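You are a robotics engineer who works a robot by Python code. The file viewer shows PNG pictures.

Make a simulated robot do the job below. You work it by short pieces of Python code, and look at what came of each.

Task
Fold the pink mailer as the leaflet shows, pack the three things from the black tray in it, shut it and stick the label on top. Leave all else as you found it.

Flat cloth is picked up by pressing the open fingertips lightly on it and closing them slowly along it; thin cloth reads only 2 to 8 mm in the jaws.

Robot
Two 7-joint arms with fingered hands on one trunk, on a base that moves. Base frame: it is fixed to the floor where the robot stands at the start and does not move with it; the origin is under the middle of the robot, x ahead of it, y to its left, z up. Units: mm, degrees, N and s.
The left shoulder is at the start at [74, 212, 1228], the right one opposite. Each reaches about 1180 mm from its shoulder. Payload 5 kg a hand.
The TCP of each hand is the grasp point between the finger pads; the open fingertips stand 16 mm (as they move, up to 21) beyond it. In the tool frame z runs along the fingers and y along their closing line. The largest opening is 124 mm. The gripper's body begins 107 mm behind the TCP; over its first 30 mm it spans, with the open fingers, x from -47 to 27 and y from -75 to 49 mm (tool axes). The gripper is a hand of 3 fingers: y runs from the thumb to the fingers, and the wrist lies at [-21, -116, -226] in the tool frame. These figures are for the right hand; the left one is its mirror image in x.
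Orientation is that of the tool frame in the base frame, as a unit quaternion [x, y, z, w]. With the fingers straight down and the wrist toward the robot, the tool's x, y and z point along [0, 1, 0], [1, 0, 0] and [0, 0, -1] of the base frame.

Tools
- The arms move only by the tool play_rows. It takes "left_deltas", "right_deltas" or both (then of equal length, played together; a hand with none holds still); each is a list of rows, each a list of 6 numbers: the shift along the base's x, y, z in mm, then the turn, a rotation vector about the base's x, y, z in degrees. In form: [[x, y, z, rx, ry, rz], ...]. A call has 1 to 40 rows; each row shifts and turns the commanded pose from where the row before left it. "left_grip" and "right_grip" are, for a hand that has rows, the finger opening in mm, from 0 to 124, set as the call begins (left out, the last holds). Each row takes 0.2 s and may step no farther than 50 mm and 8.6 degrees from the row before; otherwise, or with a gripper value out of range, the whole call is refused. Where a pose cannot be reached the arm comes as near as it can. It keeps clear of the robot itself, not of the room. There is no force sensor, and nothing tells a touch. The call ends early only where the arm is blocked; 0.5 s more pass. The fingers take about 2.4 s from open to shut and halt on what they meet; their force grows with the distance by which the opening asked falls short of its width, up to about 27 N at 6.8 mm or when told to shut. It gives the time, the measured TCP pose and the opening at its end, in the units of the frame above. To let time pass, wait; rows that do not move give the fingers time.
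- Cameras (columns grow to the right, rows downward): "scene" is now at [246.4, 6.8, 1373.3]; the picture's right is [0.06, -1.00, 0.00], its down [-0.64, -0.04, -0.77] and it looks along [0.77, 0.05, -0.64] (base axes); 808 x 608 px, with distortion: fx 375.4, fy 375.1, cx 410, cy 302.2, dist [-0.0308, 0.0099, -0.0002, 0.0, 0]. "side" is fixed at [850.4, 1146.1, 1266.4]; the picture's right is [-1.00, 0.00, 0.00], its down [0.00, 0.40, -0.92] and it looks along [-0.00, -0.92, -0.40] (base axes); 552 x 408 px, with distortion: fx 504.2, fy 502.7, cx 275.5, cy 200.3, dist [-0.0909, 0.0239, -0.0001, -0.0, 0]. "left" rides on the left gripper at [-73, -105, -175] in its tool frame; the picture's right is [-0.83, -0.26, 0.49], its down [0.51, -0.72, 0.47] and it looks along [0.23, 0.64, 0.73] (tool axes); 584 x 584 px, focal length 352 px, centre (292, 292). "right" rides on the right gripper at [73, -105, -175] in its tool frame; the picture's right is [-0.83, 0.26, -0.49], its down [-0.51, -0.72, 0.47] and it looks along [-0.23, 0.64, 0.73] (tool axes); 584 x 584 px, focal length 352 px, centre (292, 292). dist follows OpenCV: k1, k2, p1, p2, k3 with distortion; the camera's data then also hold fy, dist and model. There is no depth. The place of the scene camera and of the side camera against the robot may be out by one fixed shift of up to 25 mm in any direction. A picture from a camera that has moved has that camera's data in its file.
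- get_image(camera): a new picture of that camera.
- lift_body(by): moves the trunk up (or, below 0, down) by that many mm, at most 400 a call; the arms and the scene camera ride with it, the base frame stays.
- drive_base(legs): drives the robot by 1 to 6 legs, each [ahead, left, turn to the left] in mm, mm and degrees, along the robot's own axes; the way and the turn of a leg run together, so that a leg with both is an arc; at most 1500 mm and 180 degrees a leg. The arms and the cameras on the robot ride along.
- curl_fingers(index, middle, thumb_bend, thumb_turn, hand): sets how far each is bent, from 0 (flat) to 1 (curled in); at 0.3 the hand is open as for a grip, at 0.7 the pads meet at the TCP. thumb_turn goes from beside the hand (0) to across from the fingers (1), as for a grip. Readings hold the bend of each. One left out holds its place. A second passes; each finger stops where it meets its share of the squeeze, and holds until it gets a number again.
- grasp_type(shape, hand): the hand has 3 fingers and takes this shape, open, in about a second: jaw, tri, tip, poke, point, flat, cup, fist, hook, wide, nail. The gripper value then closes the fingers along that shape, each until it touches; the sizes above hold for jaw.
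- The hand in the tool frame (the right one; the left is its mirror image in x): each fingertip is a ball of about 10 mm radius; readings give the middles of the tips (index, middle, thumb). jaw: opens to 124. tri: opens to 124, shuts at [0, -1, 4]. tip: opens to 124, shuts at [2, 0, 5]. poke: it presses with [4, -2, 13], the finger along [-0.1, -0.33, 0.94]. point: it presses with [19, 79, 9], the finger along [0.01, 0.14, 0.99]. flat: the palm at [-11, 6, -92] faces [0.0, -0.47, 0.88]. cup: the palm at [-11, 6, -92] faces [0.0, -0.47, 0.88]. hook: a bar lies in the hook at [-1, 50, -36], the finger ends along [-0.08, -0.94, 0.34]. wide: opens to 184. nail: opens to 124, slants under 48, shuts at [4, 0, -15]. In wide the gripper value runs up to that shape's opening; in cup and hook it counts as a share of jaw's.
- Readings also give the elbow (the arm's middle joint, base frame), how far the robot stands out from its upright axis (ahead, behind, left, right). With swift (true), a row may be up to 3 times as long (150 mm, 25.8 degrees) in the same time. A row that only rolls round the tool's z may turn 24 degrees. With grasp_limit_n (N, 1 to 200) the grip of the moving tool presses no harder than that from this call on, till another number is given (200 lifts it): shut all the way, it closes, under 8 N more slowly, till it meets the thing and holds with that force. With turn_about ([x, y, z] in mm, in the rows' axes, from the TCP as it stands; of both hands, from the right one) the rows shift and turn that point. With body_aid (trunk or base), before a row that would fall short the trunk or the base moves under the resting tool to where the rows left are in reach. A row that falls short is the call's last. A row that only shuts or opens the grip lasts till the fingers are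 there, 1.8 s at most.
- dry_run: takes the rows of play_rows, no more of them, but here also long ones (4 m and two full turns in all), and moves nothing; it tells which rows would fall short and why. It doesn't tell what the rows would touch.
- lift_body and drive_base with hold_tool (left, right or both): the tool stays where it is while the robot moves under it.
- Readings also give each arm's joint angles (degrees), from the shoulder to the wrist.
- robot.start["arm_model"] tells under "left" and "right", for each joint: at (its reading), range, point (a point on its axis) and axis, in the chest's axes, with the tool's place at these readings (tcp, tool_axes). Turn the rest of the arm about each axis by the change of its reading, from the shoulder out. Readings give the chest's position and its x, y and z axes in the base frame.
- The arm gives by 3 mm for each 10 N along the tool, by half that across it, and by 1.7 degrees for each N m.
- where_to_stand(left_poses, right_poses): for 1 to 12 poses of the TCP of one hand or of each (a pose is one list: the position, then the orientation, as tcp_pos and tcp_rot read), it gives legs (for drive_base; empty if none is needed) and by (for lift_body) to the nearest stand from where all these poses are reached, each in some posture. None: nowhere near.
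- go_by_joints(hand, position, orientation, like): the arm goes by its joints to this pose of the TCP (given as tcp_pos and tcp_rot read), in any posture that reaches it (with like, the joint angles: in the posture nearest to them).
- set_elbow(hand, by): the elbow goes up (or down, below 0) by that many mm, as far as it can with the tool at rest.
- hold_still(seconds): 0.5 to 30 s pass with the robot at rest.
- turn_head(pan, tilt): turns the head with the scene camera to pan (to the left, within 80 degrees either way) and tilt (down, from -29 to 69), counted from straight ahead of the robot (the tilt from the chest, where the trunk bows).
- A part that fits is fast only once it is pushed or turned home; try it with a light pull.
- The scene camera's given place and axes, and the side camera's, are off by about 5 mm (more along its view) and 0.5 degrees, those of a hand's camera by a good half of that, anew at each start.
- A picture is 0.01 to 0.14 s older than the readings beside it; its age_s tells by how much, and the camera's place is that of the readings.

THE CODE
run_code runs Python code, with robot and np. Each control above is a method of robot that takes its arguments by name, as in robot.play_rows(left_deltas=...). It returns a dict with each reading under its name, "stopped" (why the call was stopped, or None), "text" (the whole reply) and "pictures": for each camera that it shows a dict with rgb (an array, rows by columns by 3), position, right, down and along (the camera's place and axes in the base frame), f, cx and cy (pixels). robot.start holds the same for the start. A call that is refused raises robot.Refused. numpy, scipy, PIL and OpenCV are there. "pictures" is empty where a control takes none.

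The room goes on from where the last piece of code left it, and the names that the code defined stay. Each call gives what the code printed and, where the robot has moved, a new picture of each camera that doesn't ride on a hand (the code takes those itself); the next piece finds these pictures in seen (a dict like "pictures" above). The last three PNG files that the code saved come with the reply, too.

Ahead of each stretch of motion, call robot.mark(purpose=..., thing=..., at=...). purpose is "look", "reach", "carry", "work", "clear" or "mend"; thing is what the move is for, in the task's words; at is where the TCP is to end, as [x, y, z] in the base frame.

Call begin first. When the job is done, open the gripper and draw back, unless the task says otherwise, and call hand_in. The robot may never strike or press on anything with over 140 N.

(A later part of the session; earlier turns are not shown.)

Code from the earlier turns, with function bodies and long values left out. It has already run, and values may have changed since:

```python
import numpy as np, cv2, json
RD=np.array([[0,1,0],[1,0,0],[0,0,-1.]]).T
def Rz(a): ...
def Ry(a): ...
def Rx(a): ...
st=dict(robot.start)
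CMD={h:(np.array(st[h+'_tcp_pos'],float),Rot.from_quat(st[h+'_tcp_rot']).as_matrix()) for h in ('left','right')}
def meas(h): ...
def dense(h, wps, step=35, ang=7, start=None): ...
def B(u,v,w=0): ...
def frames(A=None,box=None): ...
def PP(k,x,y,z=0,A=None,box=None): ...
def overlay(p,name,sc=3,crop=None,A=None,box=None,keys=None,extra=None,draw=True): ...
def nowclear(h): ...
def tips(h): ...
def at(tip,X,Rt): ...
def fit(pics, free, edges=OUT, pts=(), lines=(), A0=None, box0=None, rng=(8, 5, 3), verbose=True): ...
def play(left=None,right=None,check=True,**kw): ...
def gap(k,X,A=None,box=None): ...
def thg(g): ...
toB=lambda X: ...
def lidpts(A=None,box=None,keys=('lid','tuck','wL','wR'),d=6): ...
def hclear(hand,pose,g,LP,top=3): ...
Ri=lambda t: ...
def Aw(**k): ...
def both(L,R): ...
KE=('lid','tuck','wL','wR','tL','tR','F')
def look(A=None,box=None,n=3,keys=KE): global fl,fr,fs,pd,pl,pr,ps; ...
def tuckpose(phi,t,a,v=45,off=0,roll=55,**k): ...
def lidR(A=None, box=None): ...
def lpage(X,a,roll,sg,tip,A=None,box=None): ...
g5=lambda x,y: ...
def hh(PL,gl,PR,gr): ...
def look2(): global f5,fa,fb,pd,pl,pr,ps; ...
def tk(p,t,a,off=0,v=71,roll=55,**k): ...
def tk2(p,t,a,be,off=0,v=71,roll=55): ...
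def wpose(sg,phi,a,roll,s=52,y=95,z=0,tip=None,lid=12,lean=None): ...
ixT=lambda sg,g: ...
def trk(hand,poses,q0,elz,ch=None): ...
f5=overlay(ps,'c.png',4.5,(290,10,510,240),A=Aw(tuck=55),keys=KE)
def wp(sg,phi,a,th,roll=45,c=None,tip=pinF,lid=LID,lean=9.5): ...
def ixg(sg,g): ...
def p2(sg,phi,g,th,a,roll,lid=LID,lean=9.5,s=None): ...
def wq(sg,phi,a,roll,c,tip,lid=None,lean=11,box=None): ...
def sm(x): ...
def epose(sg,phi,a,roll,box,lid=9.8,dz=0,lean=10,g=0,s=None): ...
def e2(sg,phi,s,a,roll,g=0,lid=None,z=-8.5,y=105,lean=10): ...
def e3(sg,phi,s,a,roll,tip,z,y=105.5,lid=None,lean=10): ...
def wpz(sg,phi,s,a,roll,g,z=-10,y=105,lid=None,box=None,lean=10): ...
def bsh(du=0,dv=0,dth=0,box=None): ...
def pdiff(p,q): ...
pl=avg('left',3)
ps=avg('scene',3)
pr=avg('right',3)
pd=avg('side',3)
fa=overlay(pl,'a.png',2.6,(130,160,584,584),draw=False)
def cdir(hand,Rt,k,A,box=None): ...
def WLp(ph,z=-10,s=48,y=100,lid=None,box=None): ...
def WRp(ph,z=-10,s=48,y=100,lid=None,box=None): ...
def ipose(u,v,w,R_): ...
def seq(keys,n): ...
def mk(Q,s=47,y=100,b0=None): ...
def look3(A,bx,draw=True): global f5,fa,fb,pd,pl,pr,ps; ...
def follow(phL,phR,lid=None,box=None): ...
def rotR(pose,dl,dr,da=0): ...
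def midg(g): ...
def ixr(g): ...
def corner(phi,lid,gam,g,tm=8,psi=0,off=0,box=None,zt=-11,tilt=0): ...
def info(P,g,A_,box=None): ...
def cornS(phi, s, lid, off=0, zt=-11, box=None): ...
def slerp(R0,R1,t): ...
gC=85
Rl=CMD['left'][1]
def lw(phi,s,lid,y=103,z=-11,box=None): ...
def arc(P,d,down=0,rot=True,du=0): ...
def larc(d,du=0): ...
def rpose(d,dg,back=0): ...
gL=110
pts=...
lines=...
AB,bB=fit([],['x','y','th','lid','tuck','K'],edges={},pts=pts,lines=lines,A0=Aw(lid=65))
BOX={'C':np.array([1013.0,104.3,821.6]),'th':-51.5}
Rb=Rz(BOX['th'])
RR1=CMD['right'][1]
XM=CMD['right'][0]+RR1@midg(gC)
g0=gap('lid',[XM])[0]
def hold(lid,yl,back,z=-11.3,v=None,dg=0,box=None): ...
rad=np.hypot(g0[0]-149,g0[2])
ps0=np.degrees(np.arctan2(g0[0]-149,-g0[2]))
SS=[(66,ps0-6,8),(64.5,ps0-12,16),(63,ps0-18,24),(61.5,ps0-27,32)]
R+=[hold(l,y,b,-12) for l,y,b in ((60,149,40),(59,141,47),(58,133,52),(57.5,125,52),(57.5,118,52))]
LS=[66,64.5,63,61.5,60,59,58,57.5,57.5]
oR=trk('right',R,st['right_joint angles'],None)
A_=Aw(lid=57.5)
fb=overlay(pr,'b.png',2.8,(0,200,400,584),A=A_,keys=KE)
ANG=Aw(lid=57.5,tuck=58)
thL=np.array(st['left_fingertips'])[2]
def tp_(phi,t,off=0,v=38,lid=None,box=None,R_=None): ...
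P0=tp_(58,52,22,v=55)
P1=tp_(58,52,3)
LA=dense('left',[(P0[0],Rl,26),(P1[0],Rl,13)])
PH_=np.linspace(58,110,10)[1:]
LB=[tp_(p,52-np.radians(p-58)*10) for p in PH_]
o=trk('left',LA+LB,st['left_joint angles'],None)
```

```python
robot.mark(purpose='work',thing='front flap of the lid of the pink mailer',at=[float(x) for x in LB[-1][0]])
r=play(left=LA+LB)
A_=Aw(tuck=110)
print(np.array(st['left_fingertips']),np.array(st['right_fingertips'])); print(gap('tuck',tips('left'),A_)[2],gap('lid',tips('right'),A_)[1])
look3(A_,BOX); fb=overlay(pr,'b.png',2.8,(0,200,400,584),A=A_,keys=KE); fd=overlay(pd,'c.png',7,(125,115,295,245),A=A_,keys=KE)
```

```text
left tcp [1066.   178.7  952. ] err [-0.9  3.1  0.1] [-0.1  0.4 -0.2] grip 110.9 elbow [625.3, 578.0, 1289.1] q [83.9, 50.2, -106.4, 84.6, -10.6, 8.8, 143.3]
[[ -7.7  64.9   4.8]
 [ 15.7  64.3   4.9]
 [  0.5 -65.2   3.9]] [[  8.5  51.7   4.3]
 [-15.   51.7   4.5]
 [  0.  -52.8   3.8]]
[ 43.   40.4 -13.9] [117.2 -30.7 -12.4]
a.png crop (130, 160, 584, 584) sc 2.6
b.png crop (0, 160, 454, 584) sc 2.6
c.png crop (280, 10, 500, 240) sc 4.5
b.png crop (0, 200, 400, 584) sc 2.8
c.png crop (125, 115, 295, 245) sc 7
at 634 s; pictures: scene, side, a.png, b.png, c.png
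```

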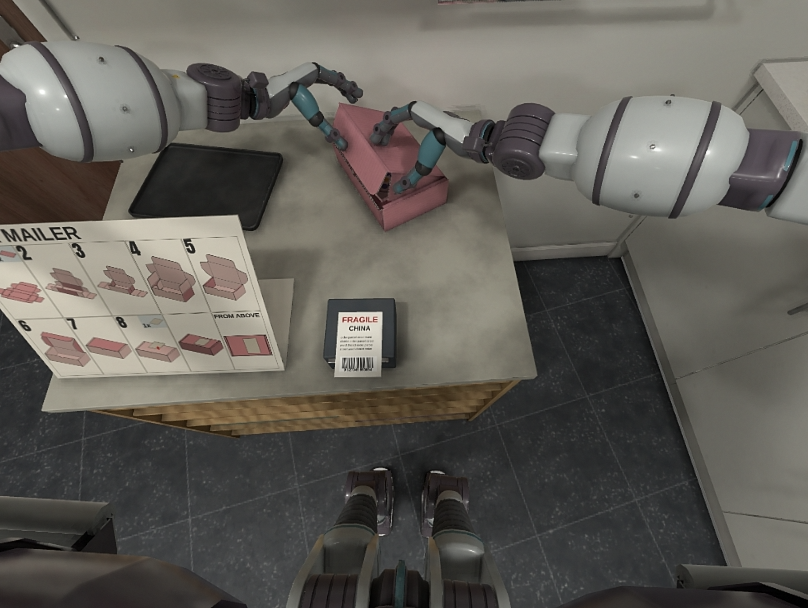

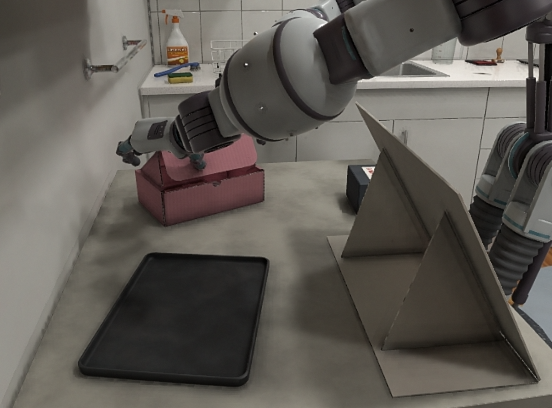

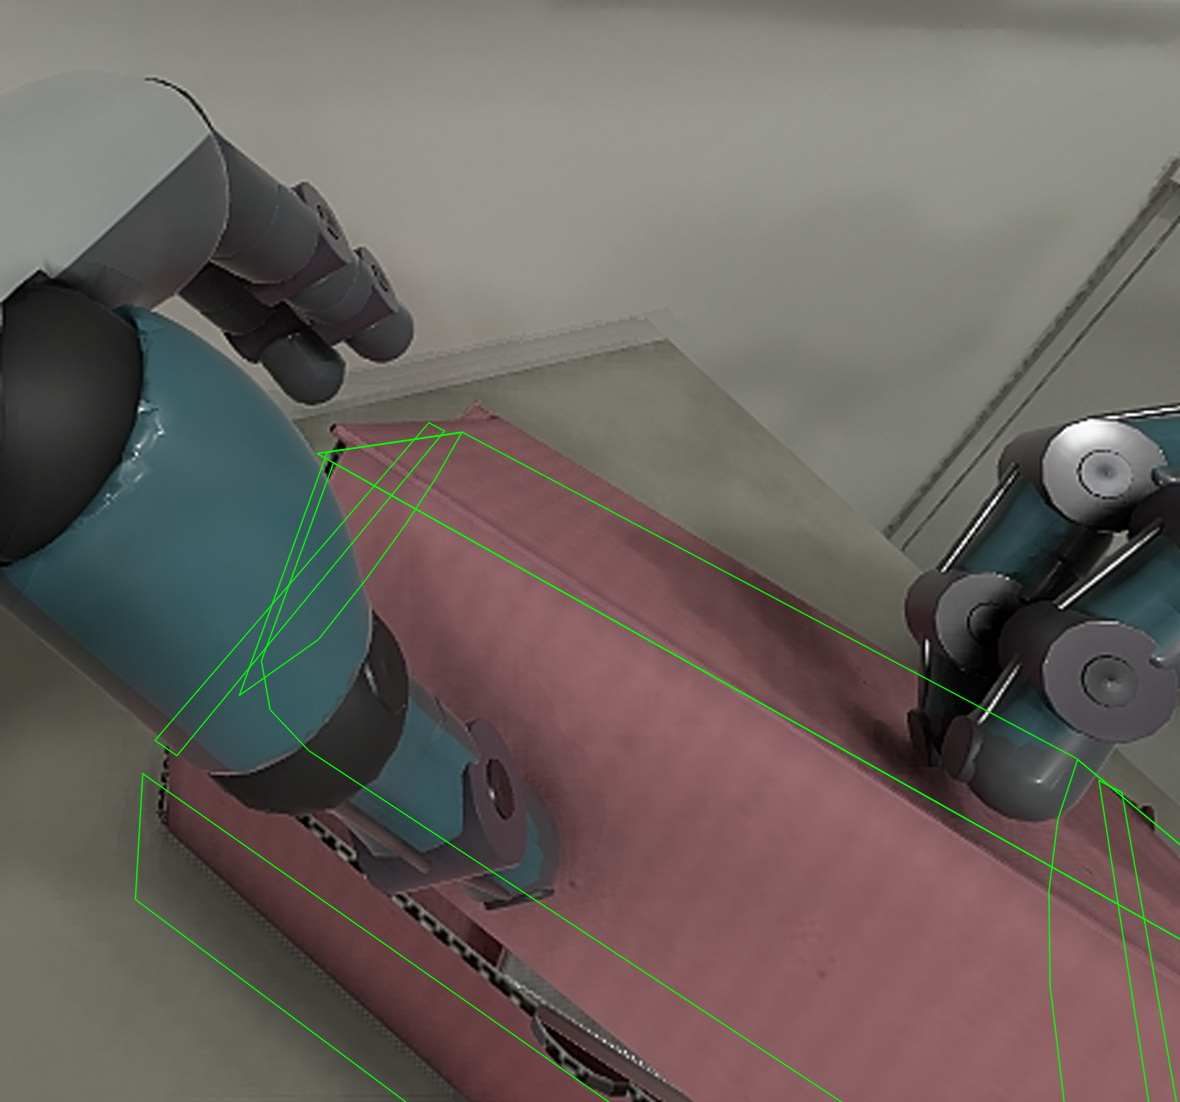

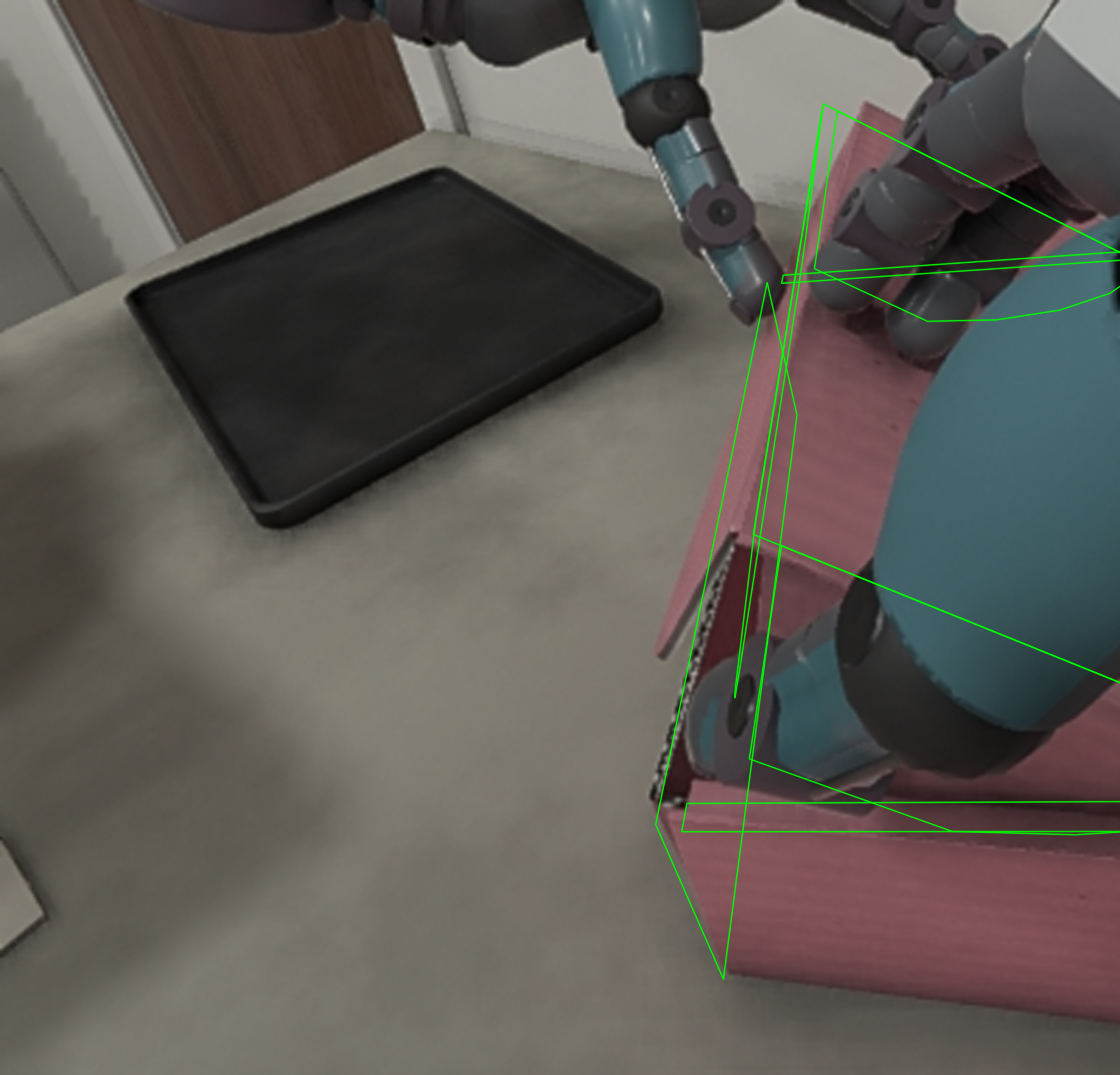

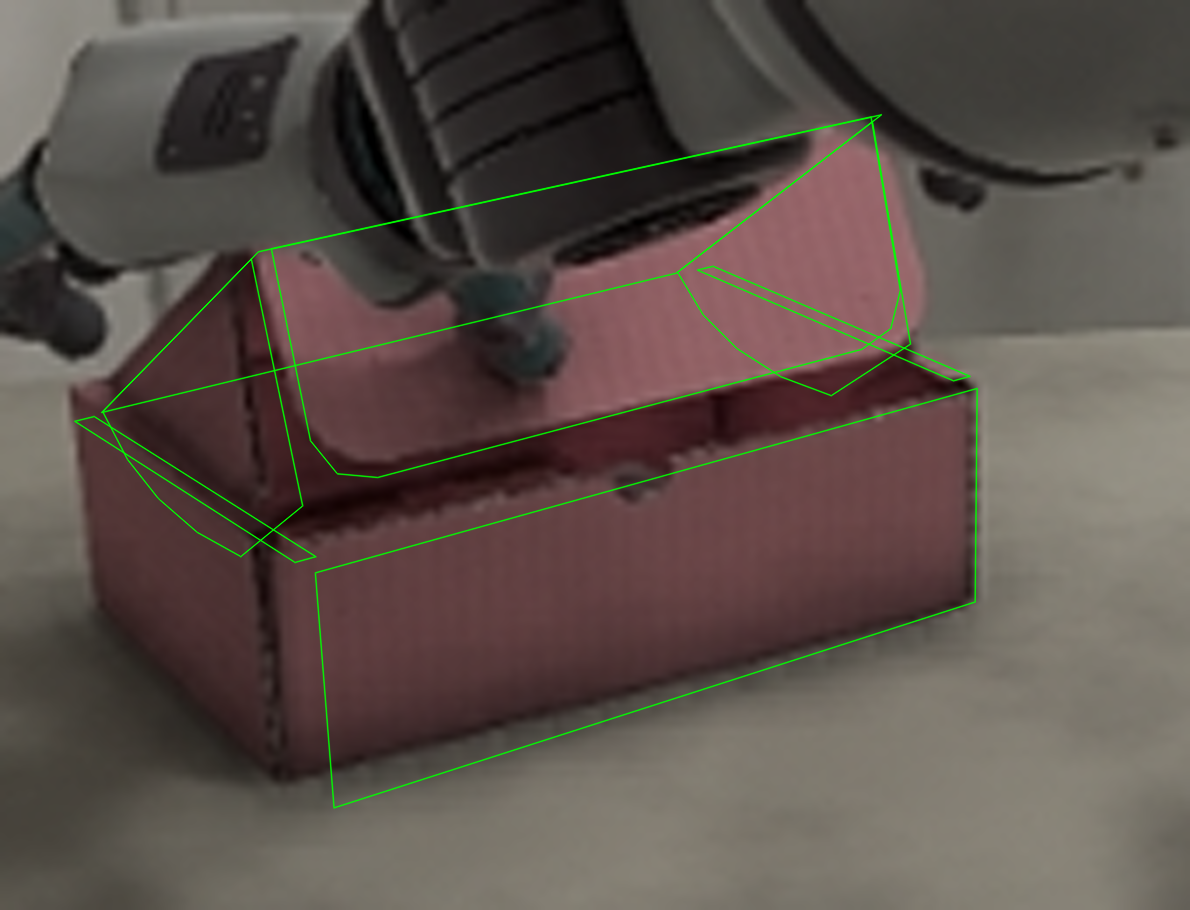

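```python
pts=[(pl,'lid',(150,107),fa(337,428)),(pl,'floor',(-77,118),fa(165,822)),(pl,'lid',(0,107),fa(492,417)),
 (pr,'floor',(-77,-118),fb(732,970)),(pr,'F',(75,116),fb(656,797)),(pr,'lid',(150,-107),fb(738,542)),(pr,'lid',(150,107),fb(864,103)),
 (pd,'floor',(-77,118),fd(280,778)),(pd,'floor',(-77,-118),fd(970,598))]
lines=[(pl,'lid',(150,107),(150,-107),fa(1000,848)),(pl,'tuck',(70,-85),(70,85),fa(600,1020)),(pr,'tuck',(0,-103),(55,-103),fb(680,633)),(pl,'F',(75,-116),(75,116),fa(450,942)),(pr,'floor',(-77,-120),(77,-120),fb(1100,1018)),(pl,'lid',(0,107),(0,-107),fa(850,632))]
AB,bB=fit([],['x','y','th','lid','tuck'],edges={},pts=pts[:7],lines=lines,A0=Aw(tuck=90),box0=bsh(5,0,-7))
print(gap('tuck',tips('left'),AB,bB)[2],gap('lid',tips('right'),AB,bB),gap('floor',tips('right'),AB,bB),gap('floor',tips('left'),AB,bB))
overlay(pl,'a.png',2.6,(130,160,584,584),A=AB,box=bB,keys=KE); overlay(pr,'b.png',2.8,(0,200,400,584),A=AB,box=bB,keys=KE); overlay(ps,'c.png',4.5,(280,10,500,240),A=AB,box=bB,keys=KE)
```

```text
pose [1017.4   96.4  821.6] -56.29 {'lid': 59.8, 'tuck': 88.9} rms 0.94 []
[ 0.6  0.3 -1.2  2.1  3.4  0.3 -3.4 -2.   0.6  0.7  0.2 -0.9 -1.1  2.1 -0.4 -0.6 -1.   7.4  0.5  2.7]
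[45.7 35.2 -9.5] [[ 145.2  -32.1  -17.7]
 [ 122.1  -30.9  -13.8]
 [ 136.5 -131.6   14.3]] [[ -35.6  -32.1  165.6]
 [ -18.   -30.9  150.1]
 [ -45.1 -131.6  133.7]] [[  6.4 129.6 140.9]
 [ -4.9 141.1 123.9]
 [-80.9  35.2 119.1]]
a.png crop (130, 160, 584, 584) sc 2.6
b.png crop (0, 200, 400, 584) sc 2.8
c.png crop (280, 10, 500, 240) sc 4.5
at 634 s; pictures: a.png, b.png, c.png
```

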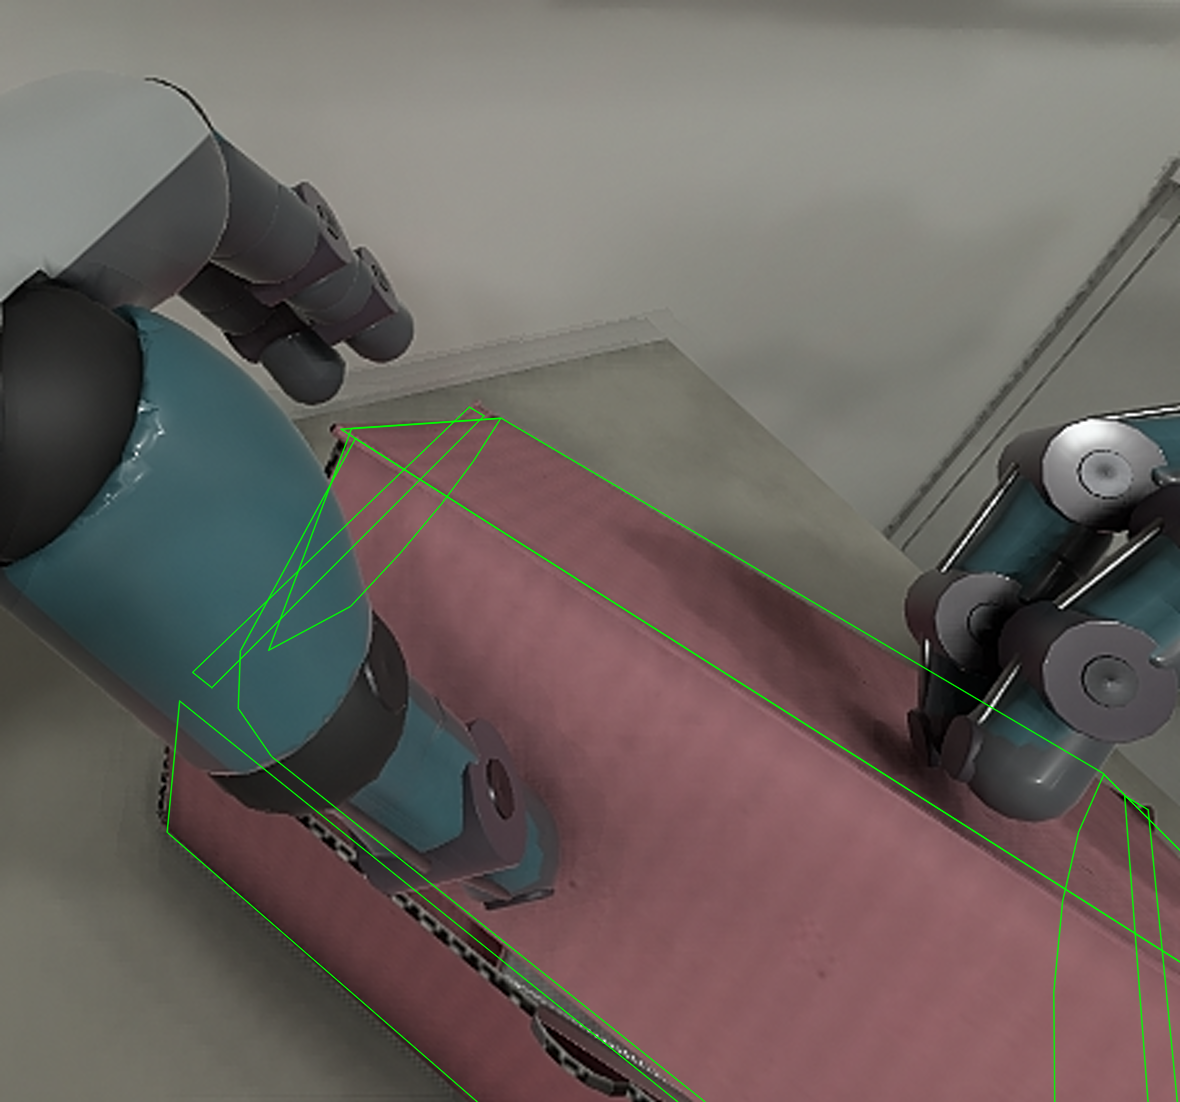

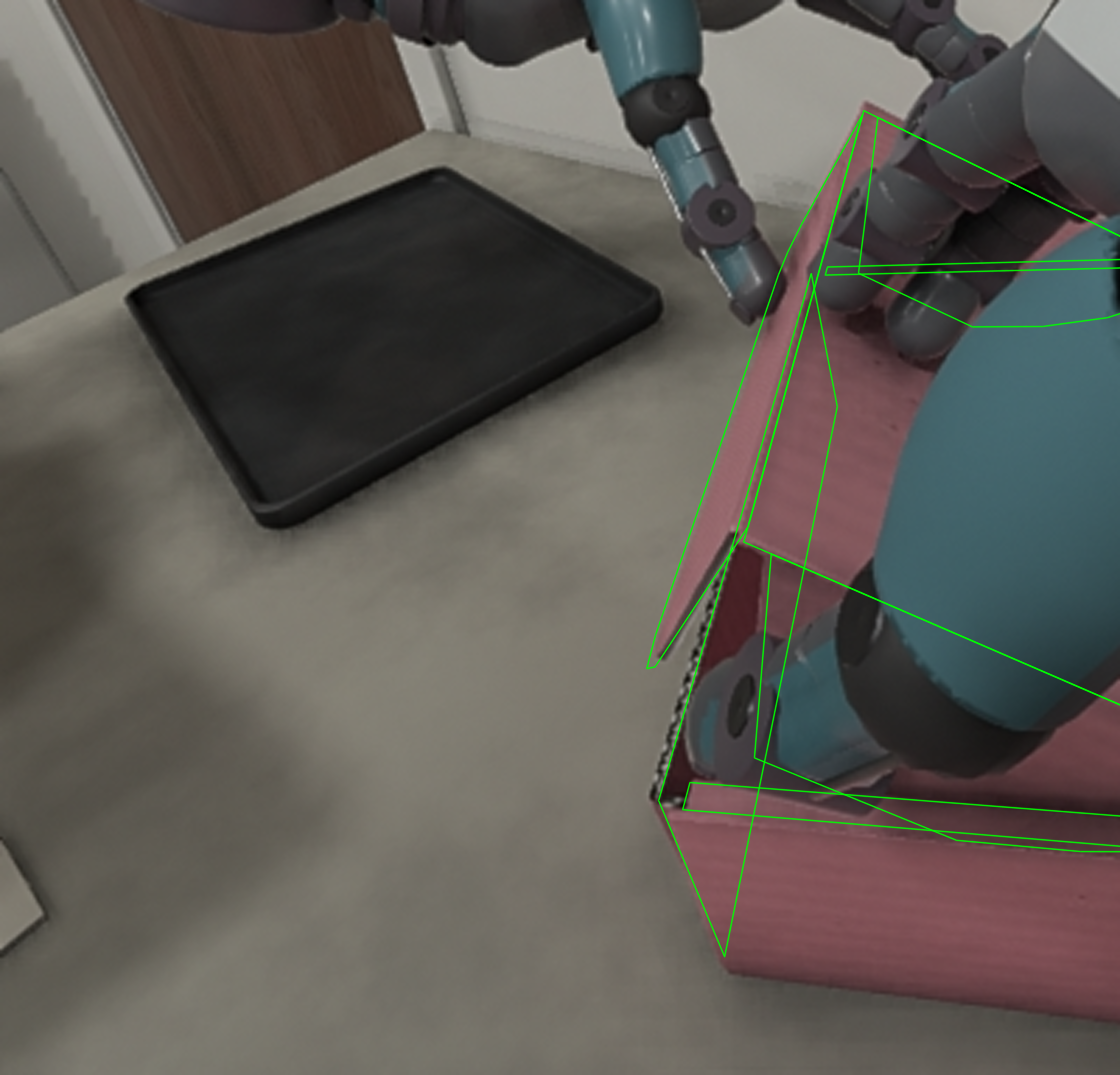

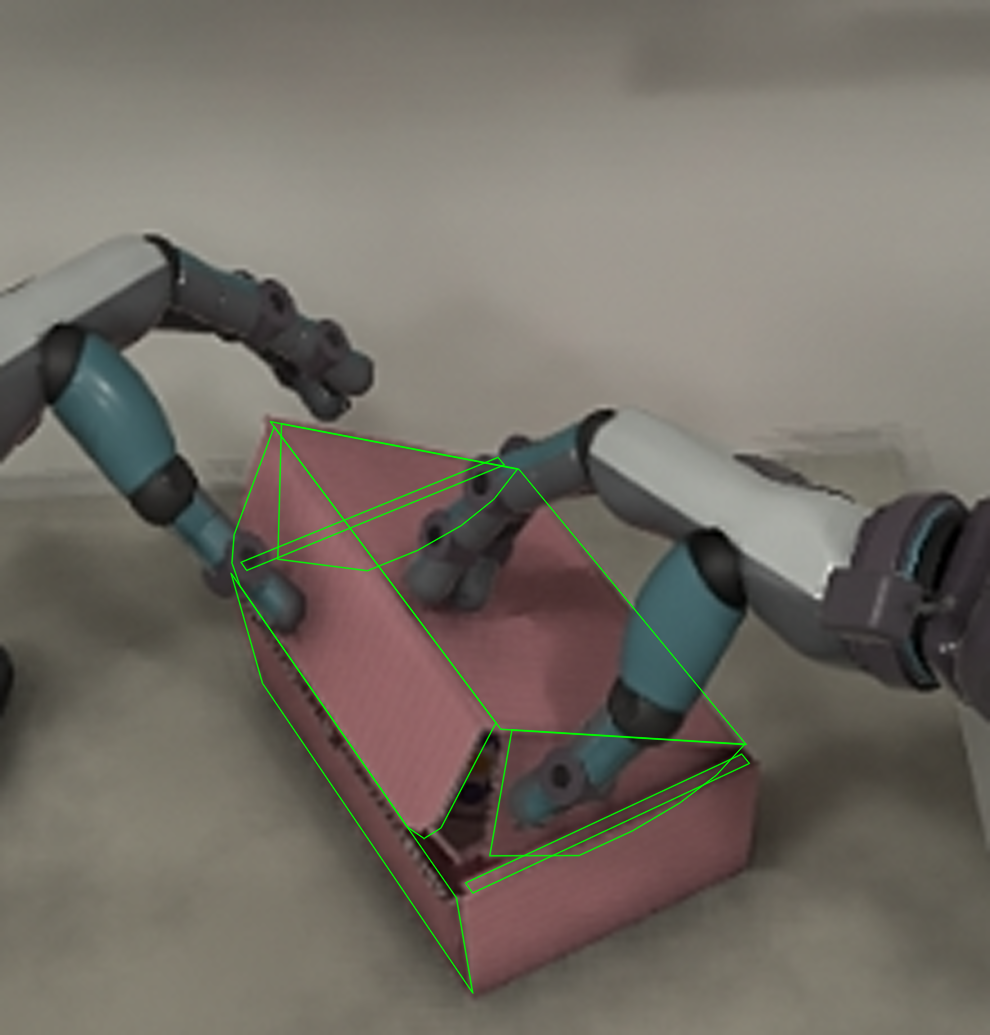

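```python
BOX=dict(bB);BOX['C']=bB['C'].copy();ANG=dict(AB); Rb=Rz(BOX['th'])
def back(lid,g,psi,vf=28,wf=56,gapb=0,gapt=0,roll=0,box=None):
    # fingers on the back wall, thumb on the lid
    from scipy.optimize import brentq
    box=box or BOX; A_=Aw(lid=lid); f=frames(A_,box); Rb_=Rz(box['th'])
    def mkp(be):
        Rt=Rb_@Ry(be)@Rz(psi)@Rx(roll)@RD
        tp=np.array([ixr(g),midg(g)])@Rt.T; nK=f['K'][:3,2]; k=np.argmax(tp@nK)
        X=PP('K',wf,vf,-11-gapb,A_,box); return (X-tp[k],Rt)
    def e(be):
        P=mkp(be); return gap('lid',[P[0]+P[1]@thg(g)],A_,box)[0][2]+11.5+gapt
    be=brentq(e,-20,80); return mkp(be),be
print(gap('K',[B(90,28,56)]))
for g,psi,roll in ((90,0,0),(90,20,0),(100,20,15),(100,35,15),(110,35,0)):
    P=[back(l,g,psi,roll=roll) for l in (60,73,91)]
    P0=dense('right',[P[0][0]],start=meas('right'))
    o=trk('right',P0+[p[0] for p in P],st['right_joint angles'],None)[len(P0):]
    print(g,psi,roll,len(P0))
    for l,(p,be),x in zip((60,73,91),P,o):
        LP=lidpts(Aw(lid=l),d=5,keys=('lid','K'))
        print('   ',round(be),gap('lid',[p[0]+p[1]@thg(g)],Aw(lid=l))[0].round(0),x[0].round(0),round(x[1]),x[3],hh(CMD['left'],gL,p,g)[0],[y for y in hclear('right',p,g,LP,12) if y[1][-1]!='3'][:1])
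```

```text
[[ 56.3  28.  -11.6]]
90 0 0 14
    42 [ 88.  20. -11.] [ 77.  16. -79.  62.  76. -84. 101.] 0 {'shelf': (73, 'bulb'), 'rail': (62, 'cam')} 68 [(18.2, 'mid2', 'K')]
    31 [ 90.  20. -11.] [ 78.  15. -82.  66.  66. -86. 108.] 0 {'shelf': (82, 'bulb'), 'rail': (106, 'wrist')} 55 [(15.6, 'ix2', 'K')]
    16 [ 94.  20. -12.] [ 78.  11. -87.  69.  53. -91. 116.] 0 {'shelf': (102, 'wrist')} 42 [(10.5, 'ix2', 'lid')]
90 20 0 11
    43 [ 79. -17. -12.] [ 76.  24. -81.  72.  76. -70.  88.] 0 {'shelf': (98, 'wrist'), 'rail': (93, 'cam')} 88 [(18.1, 'ix2', 'K')]
    33 [ 80. -17. -12.] [ 76.  23. -83.  76.  64. -74.  95.] 0 {'shelf': (96, 'wrist')} 78 [(15.4, 'ix2', 'K')]
    17 [ 84. -17. -12.] [ 77.  19. -87.  80.  49. -81. 103.] 0 {'shelf': (114, 'wrist')} 68 [(10.5, 'ix2', 'K')]
100 20 15 11
    43 [ 88. -21. -11.] [ 75.  30. -84.  81.  74. -55. 101.] 0 {'rail': (118, 'cam')} 83 [(19.1, 'ix2', 'K')]
    32 [ 90. -21. -12.] [ 75.  29. -86.  85.  60. -60. 109.] 0 {} 72 [(16.7, 'ix2', 'K')]
    17 [ 94. -21. -11.] [ 75.  25. -89.  89.  43. -70. 117.] 0 {} 69 [(12.1, 'ix2', 'lid')]
100 35 15 9
    45 [ 71. -47. -12.] [ 74.  34. -88.  81.  85. -41.  81.] 0 {} 110 [(19.7, 'ix2', 'K')]
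    35 [ 73. -47. -12.] [ 75.  33. -88.  85.  67. -46.  92.] 0 {} 102 [(17.6, 'ix2', 'K')]
    20 [ 77. -47. -11.] [ 75.  31. -89.  90.  47. -55. 102.] 0 {} 98 [(13.4, 'ix2', 'lid')]
110 35 0 9
    43 [ 80. -53. -11.] [ 75.  29. -83.  78.  77. -59.  77.] 0 {'shelf': (114, 'wrist')} 108 [(17.2, 'ix2', 'K')]
    32 [ 82. -53. -12.] [ 75.  28. -85.  82.  63. -64.  85.] 0 {'shelf': (113, 'wrist')} 100 [(14.4, 'ix2', 'K')]
    17 [ 86. -53. -12.] [ 76.  25. -88.  86.  47. -72.  93.] 0 {} 93 [(9.3, 'ix2', 'lid')]
at 634 s; pictures: none, as the robot has not moved
```

```python
gB=110; psB=30; roB=10
Pb,be=back(59,gB,psB,roll=roB,gapb=7,gapt=5); print(be,toB(Pb[0]+Pb[1]@thg(gB)),toB(Pb[0]+Pb[1]@ixr(gB)))
C0=CMD['right']
def thp(X,t,g=gB): return at(thg(g),B(*X),slerp(C0[1],Pb[1],t))
WR=[thp((-30,-136,148),.08,95)+(16,),thp((2,-115,155),.42)+(22,),thp((12,-62,152),.85)+(22,),(Pb[0]+Rb@np.array([4,0,10.]),Pb[1],14),(Pb[0],Pb[1],10)]
PR=dense('right',WR,ang=7.5)
LP=lidpts(Aw(lid=58),d=4,keys=('lid','tuck','K','tR','wR'))
o=trk('right',PR,st['right_joint angles'],None)
for i,(p,x) in enumerate(zip(PR,o)):
    g=min(gC+11*(i+1),gB); print(toB(p[0]+p[1]@thg(g)).round(0),toB(p[0]+p[1]@ixr(g)).round(0),hclear('right',p,g,LP,2),x[0].round(0),x[3],hh(CMD['left'],gL,p,g)[0])
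```

```text
44.4483986397664 [ 20.1 -43.9 131.2] [96.3 28.  55.6]
[ -39. -136.  141.] [-25. -26. 170.] [(8.7, 'mid3', 'lid'), (12.3, 'ix3', 'lid')] [ 75.  44. -95. 103.  55. -10.  63.] {} 74
[ -31. -142.  147.] [-12. -20. 174.] [(18.8, 'mid3', 'lid'), (22.7, 'ix3', 'lid')] [ 75.  45. -94. 103.  59. -12.  61.] {} 81
[ -21. -135.  150.] [ 10. -10. 164.] [(17.0, 'th3', 'lid'), (17.0, 'th3', 'wR')] [ 75.  44. -92. 102.  63. -18.  63.] {} 87
[ -10. -125.  152.] [ 30.  -2. 153.] [(12.7, 'th3', 'lid'), (12.7, 'th3', 'wR')] [ 75.  44. -90. 100.  66. -23.  66.] {} 98
[   2. -115.  155.] [ 50.   4. 142.] [(14.2, 'th3', 'lid'), (14.2, 'th3', 'wR')] [ 75.  43. -89.  97.  69. -28.  68.] {} 110
[   4. -103.  155.] [ 60.  11. 129.] [(13.7, 'th3', 'lid'), (14.0, 'th3', 'wR')] [ 75.  41. -88.  95.  70. -33.  72.] {} 107
[  6. -90. 154.] [ 68.  17. 116.] [(11.2, 'mid3', 'lid'), (14.4, 'th3', 'lid')] [ 75.  39. -87.  93.  72. -38.  76.] {} 108
[  9. -76. 153.] [ 76.  22. 103.] [(4.8, 'mid3', 'lid'), (5.4, 'mid3', 'K')] [ 75.  37. -86.  90.  74. -42.  79.] {} 111
[ 12. -62. 152.] [84. 26. 91.] [(2.6, 'mid3', 'lid'), (2.8, 'mid3', 'K')] [ 75.  35. -85.  86.  76. -47.  82.] {} 115
[ 18. -53. 147.] [92. 27. 78.] [(3.0, 'ix3', 'lid'), (3.4, 'ix3', 'K')] [ 75.  34. -85.  83.  78. -50.  84.] {} 112
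[ 24. -44. 141.] [100.  28.  66.] [(10.7, 'ix3', 'K'), (12.2, 'ix3', 'lid')] [ 76.  32. -85.  80.  81. -52.  85.] {} 109
[ 22. -44. 136.] [98. 28. 61.] [(8.4, 'th3', 'lid'), (8.8, 'ix3', 'K')] [ 76.  32. -86.  80.  81. -52.  85.] {} 107
[ 20. -44. 131.] [96. 28. 56.] [(3.1, 'th3', 'lid'), (6.9, 'ix3', 'K')] [ 76.  32. -86.  80.  81. -51.  85.] {} 105
at 634 s; pictures: none, as the robot has not moved
```

```python
WR=[thp((-30,-134,146),.08,95)+(16,),thp((6,-115,155),.42)+(22,),thp((24,-62,150),.85)+(22,),(Pb[0]+Rb@np.array([7,0,9.]),Pb[1],14),(Pb[0],Pb[1],12)]
PR=dense('right',WR,ang=7.5)
print([hclear('right',p,min(gC+11*(i+1),gB),LP,1)[0][0] for i,p in enumerate(PR)])
nT=frames()['tuck'][:3,2]
PL=[(CMD['left'][0]-nT*d,Rl) for d in (2,4)]
PL,PR=both(PL,PR)
robot.mark(purpose='reach',thing='back wall and lid of the pink mailer',at=[float(x) for x in PR[-1][0]])
r=play(left=PL,right=PR,rg=gB)
A_=Aw(tuck=84)
print(np.array(st['left_fingertips']),np.array(st['right_fingertips'])); print(gap('tuck',tips('left'),A_)[2],gap('lid',tips('right'),A_)[2],gap('K',tips('right'),A_)[:2]); print(nowclear('left'),nowclear('right'))
look3(A_,BOX); fb=overlay(pr,'b.png',2.2,(0,100,500,584),A=A_,keys=KE)
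```

```text
[7.8, 17.1, 15.6, 12.8, 16.3, 16.6, 14.7, 10.5, 11.3, 10.1, 13.7, 3.1]
left tcp [1064.7  180.2  953.9] err [-0.3  1.8 -0.1] [-0.2  0.3 -0.2] grip 111.8 elbow [623.9, 579.0, 1287.7] q [84.1, 50.5, -106.7, 84.9, -10.5, 8.9, 143.3]
right tcp [1043.    36.1  914.9] err [ 0.7 -1.8 -0.4] [-0.3 -0.1  0.1] grip 112.2 elbow [729.2, -404.9, 1292.8] q [87.8, 30.8, -106.2, 79.8, 92.5, -39.7, 86.5]
[[ -7.7  64.9   4.8]
 [ 15.7  64.3   4.9]
 [ -1.  -66.8   3.7]] [[  8.9  63.6   4.6]
 [-15.4  64.    5.5]
 [  0.4 -64.7   3.6]]
[45.6 33.1 -9.2] [ 78.  -43.7 -17.5] [[ 56.6  27.9 -20. ]
 [ 44.5   7.5 -25.5]]
{'leaf': (67, 'bulb')} {}
a.png crop (130, 160, 584, 584) sc 2.6
b.png crop (0, 160, 454, 584) sc 2.6
c.png crop (280, 10, 500, 240) sc 4.5
b.png crop (0, 100, 500, 584) sc 2.2
at 637 s; pictures: scene, side, a.png, c.png, b.png
```

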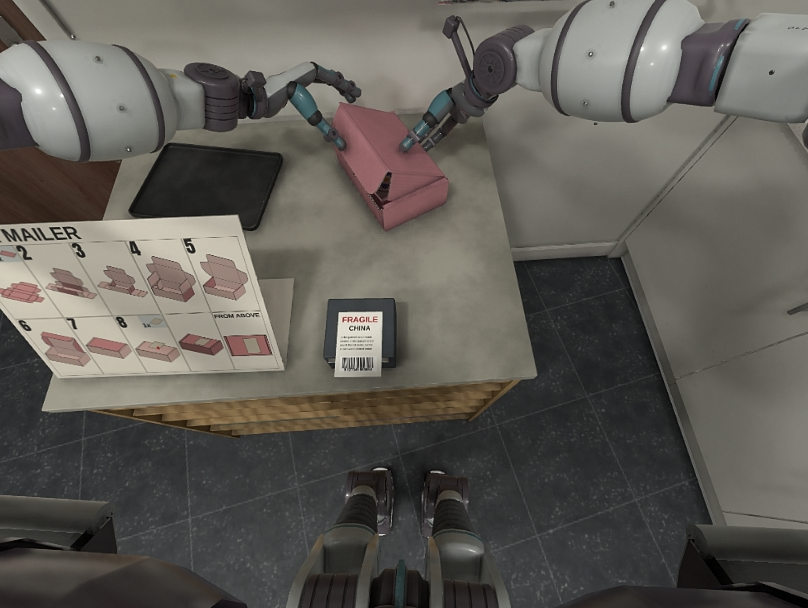

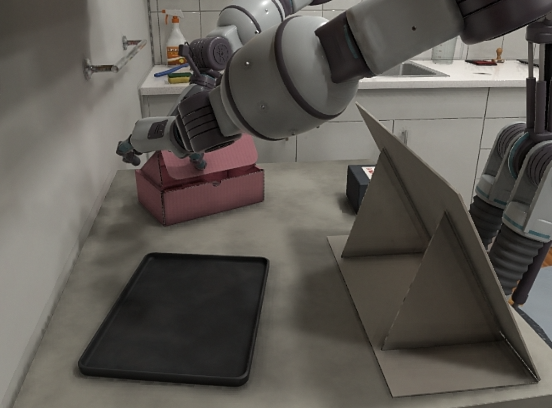

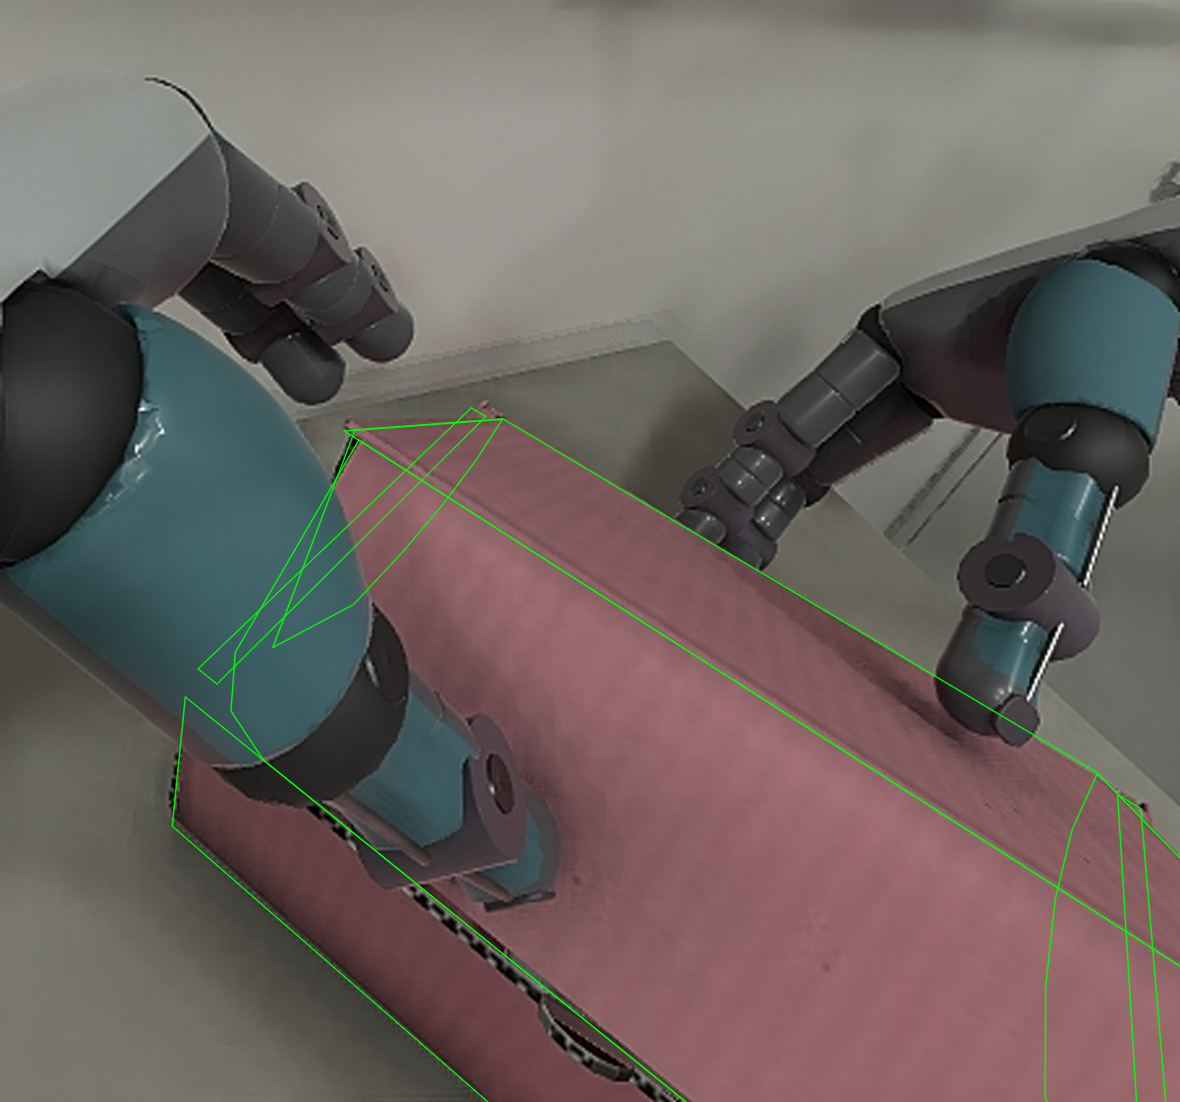

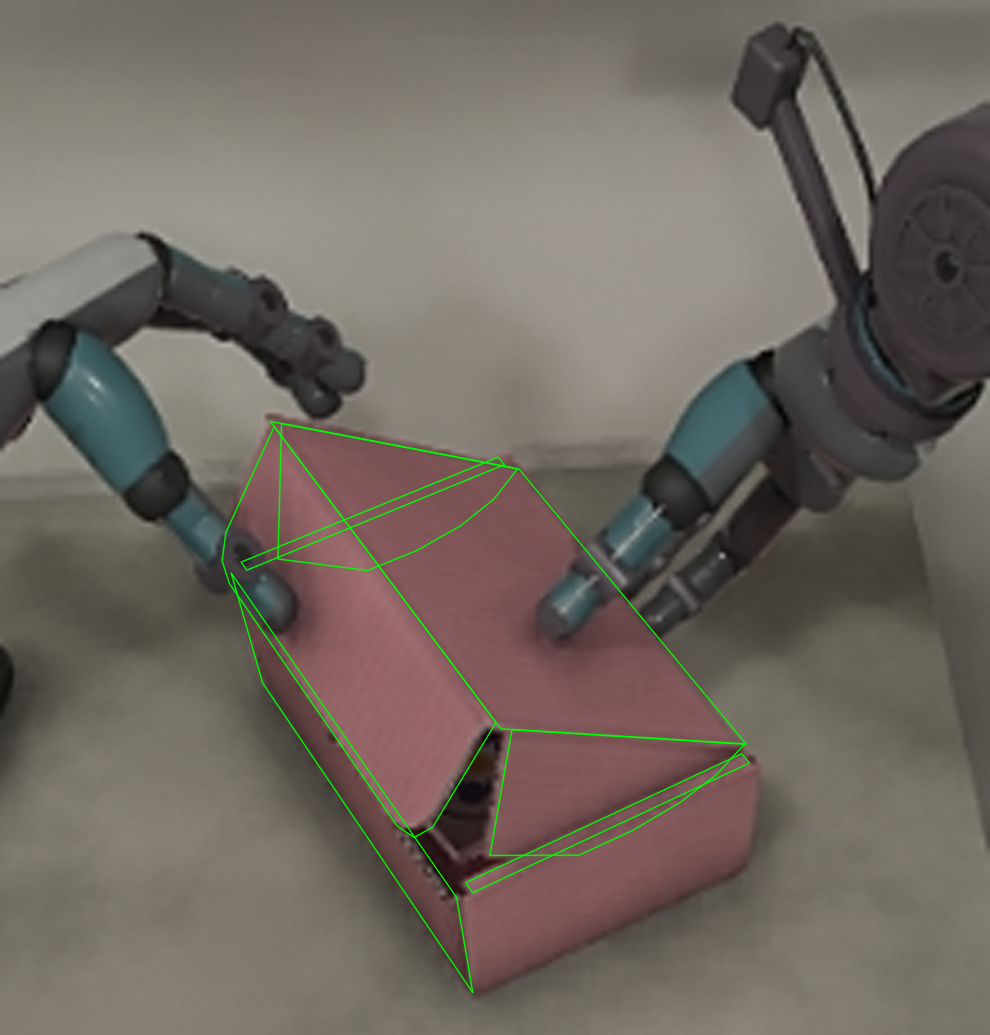

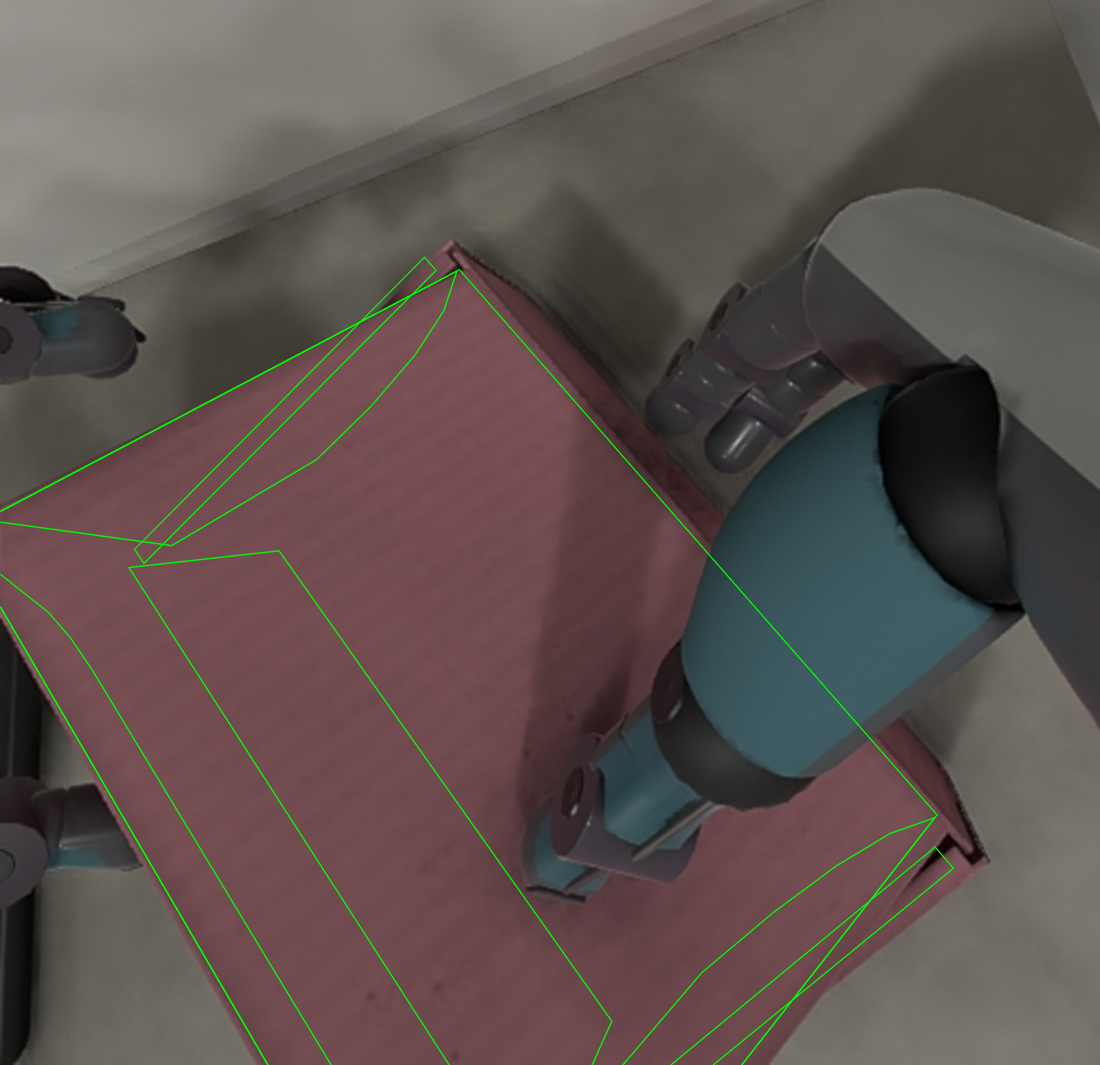

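```python
ANG=Aw(lid=59.3,tuck=85)
thL=np.array(st['left_fingertips'])[2]
g1=gap('tuck',[CMD['left'][0]+Rl@thL])[0]; print(g1)
PH_=np.linspace(85,110,7)
L=[at(thL,PP('tuck',g1[0]-np.radians(p-85)*10,g1[1],g1[2],Aw(tuck=p)),Rl) for p in PH_]
R=[(CMD['right'][0]+Rb@np.array([-d,0,0]),CMD['right'][1]) for d in (4,7.5,9.5,10,10,10,10)]
robot.mark(purpose='work',thing='front flap of the lid of the pink mailer',at=[float(x) for x in L[-1][0]])
r=play(left=L,right=R)
A_=Aw(tuck=108)
print(np.array(st['left_fingertips']),np.array(st['right_fingertips'])); print(gap('tuck',tips('left'),A_)[2],gap('lid',tips('right'),A_)[2],gap('K',tips('right'),A_)[:2])
look3(A_,BOX); fd=overlay(pd,'b.png',7,(125,115,295,245),A=A_,keys=KE)
```

```text
[45.9 32.3 -7.8]
left tcp [1073.6  166.9  947.8] err [-1.2  3.1  0.8] [-0.1  0.2 -0.5] grip 109.5 elbow [633.1, 566.2, 1277.6] q [83.3, 48.5, -106.2, 83.3, -10.2, 8.6, 142.9]
right tcp [1038.4   44.   914.7] err [ 1.7 -2.2 -0.6] [-0.1  0.1 -0.2] grip 109.7 elbow [727.0, -404.3, 1293.7] q [87.9, 30.5, -106.4, 80.7, 91.3, -39.6, 88.4]
[[ -7.7  64.9   4.8]
 [ 15.7  64.3   4.9]
 [  1.  -67.2   2.8]] [[  6.9  65.4   4.5]
 [-15.6  62.5   5.4]
 [  0.1 -64.3   4.3]]
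[ 42.8  34.4 -11.7] [ 85.7 -42.8 -11.2] [[ 54.   27.4 -12.6]
 [ 44.8   6.9 -15.4]]
a.png crop (130, 160, 584, 584) sc 2.6
b.png crop (0, 160, 454, 584) sc 2.6
c.png crop (280, 10, 500, 240) sc 4.5
b.png crop (125, 115, 295, 245) sc 7
at 639 s; pictures: scene, side, a.png, c.png, b.png
```

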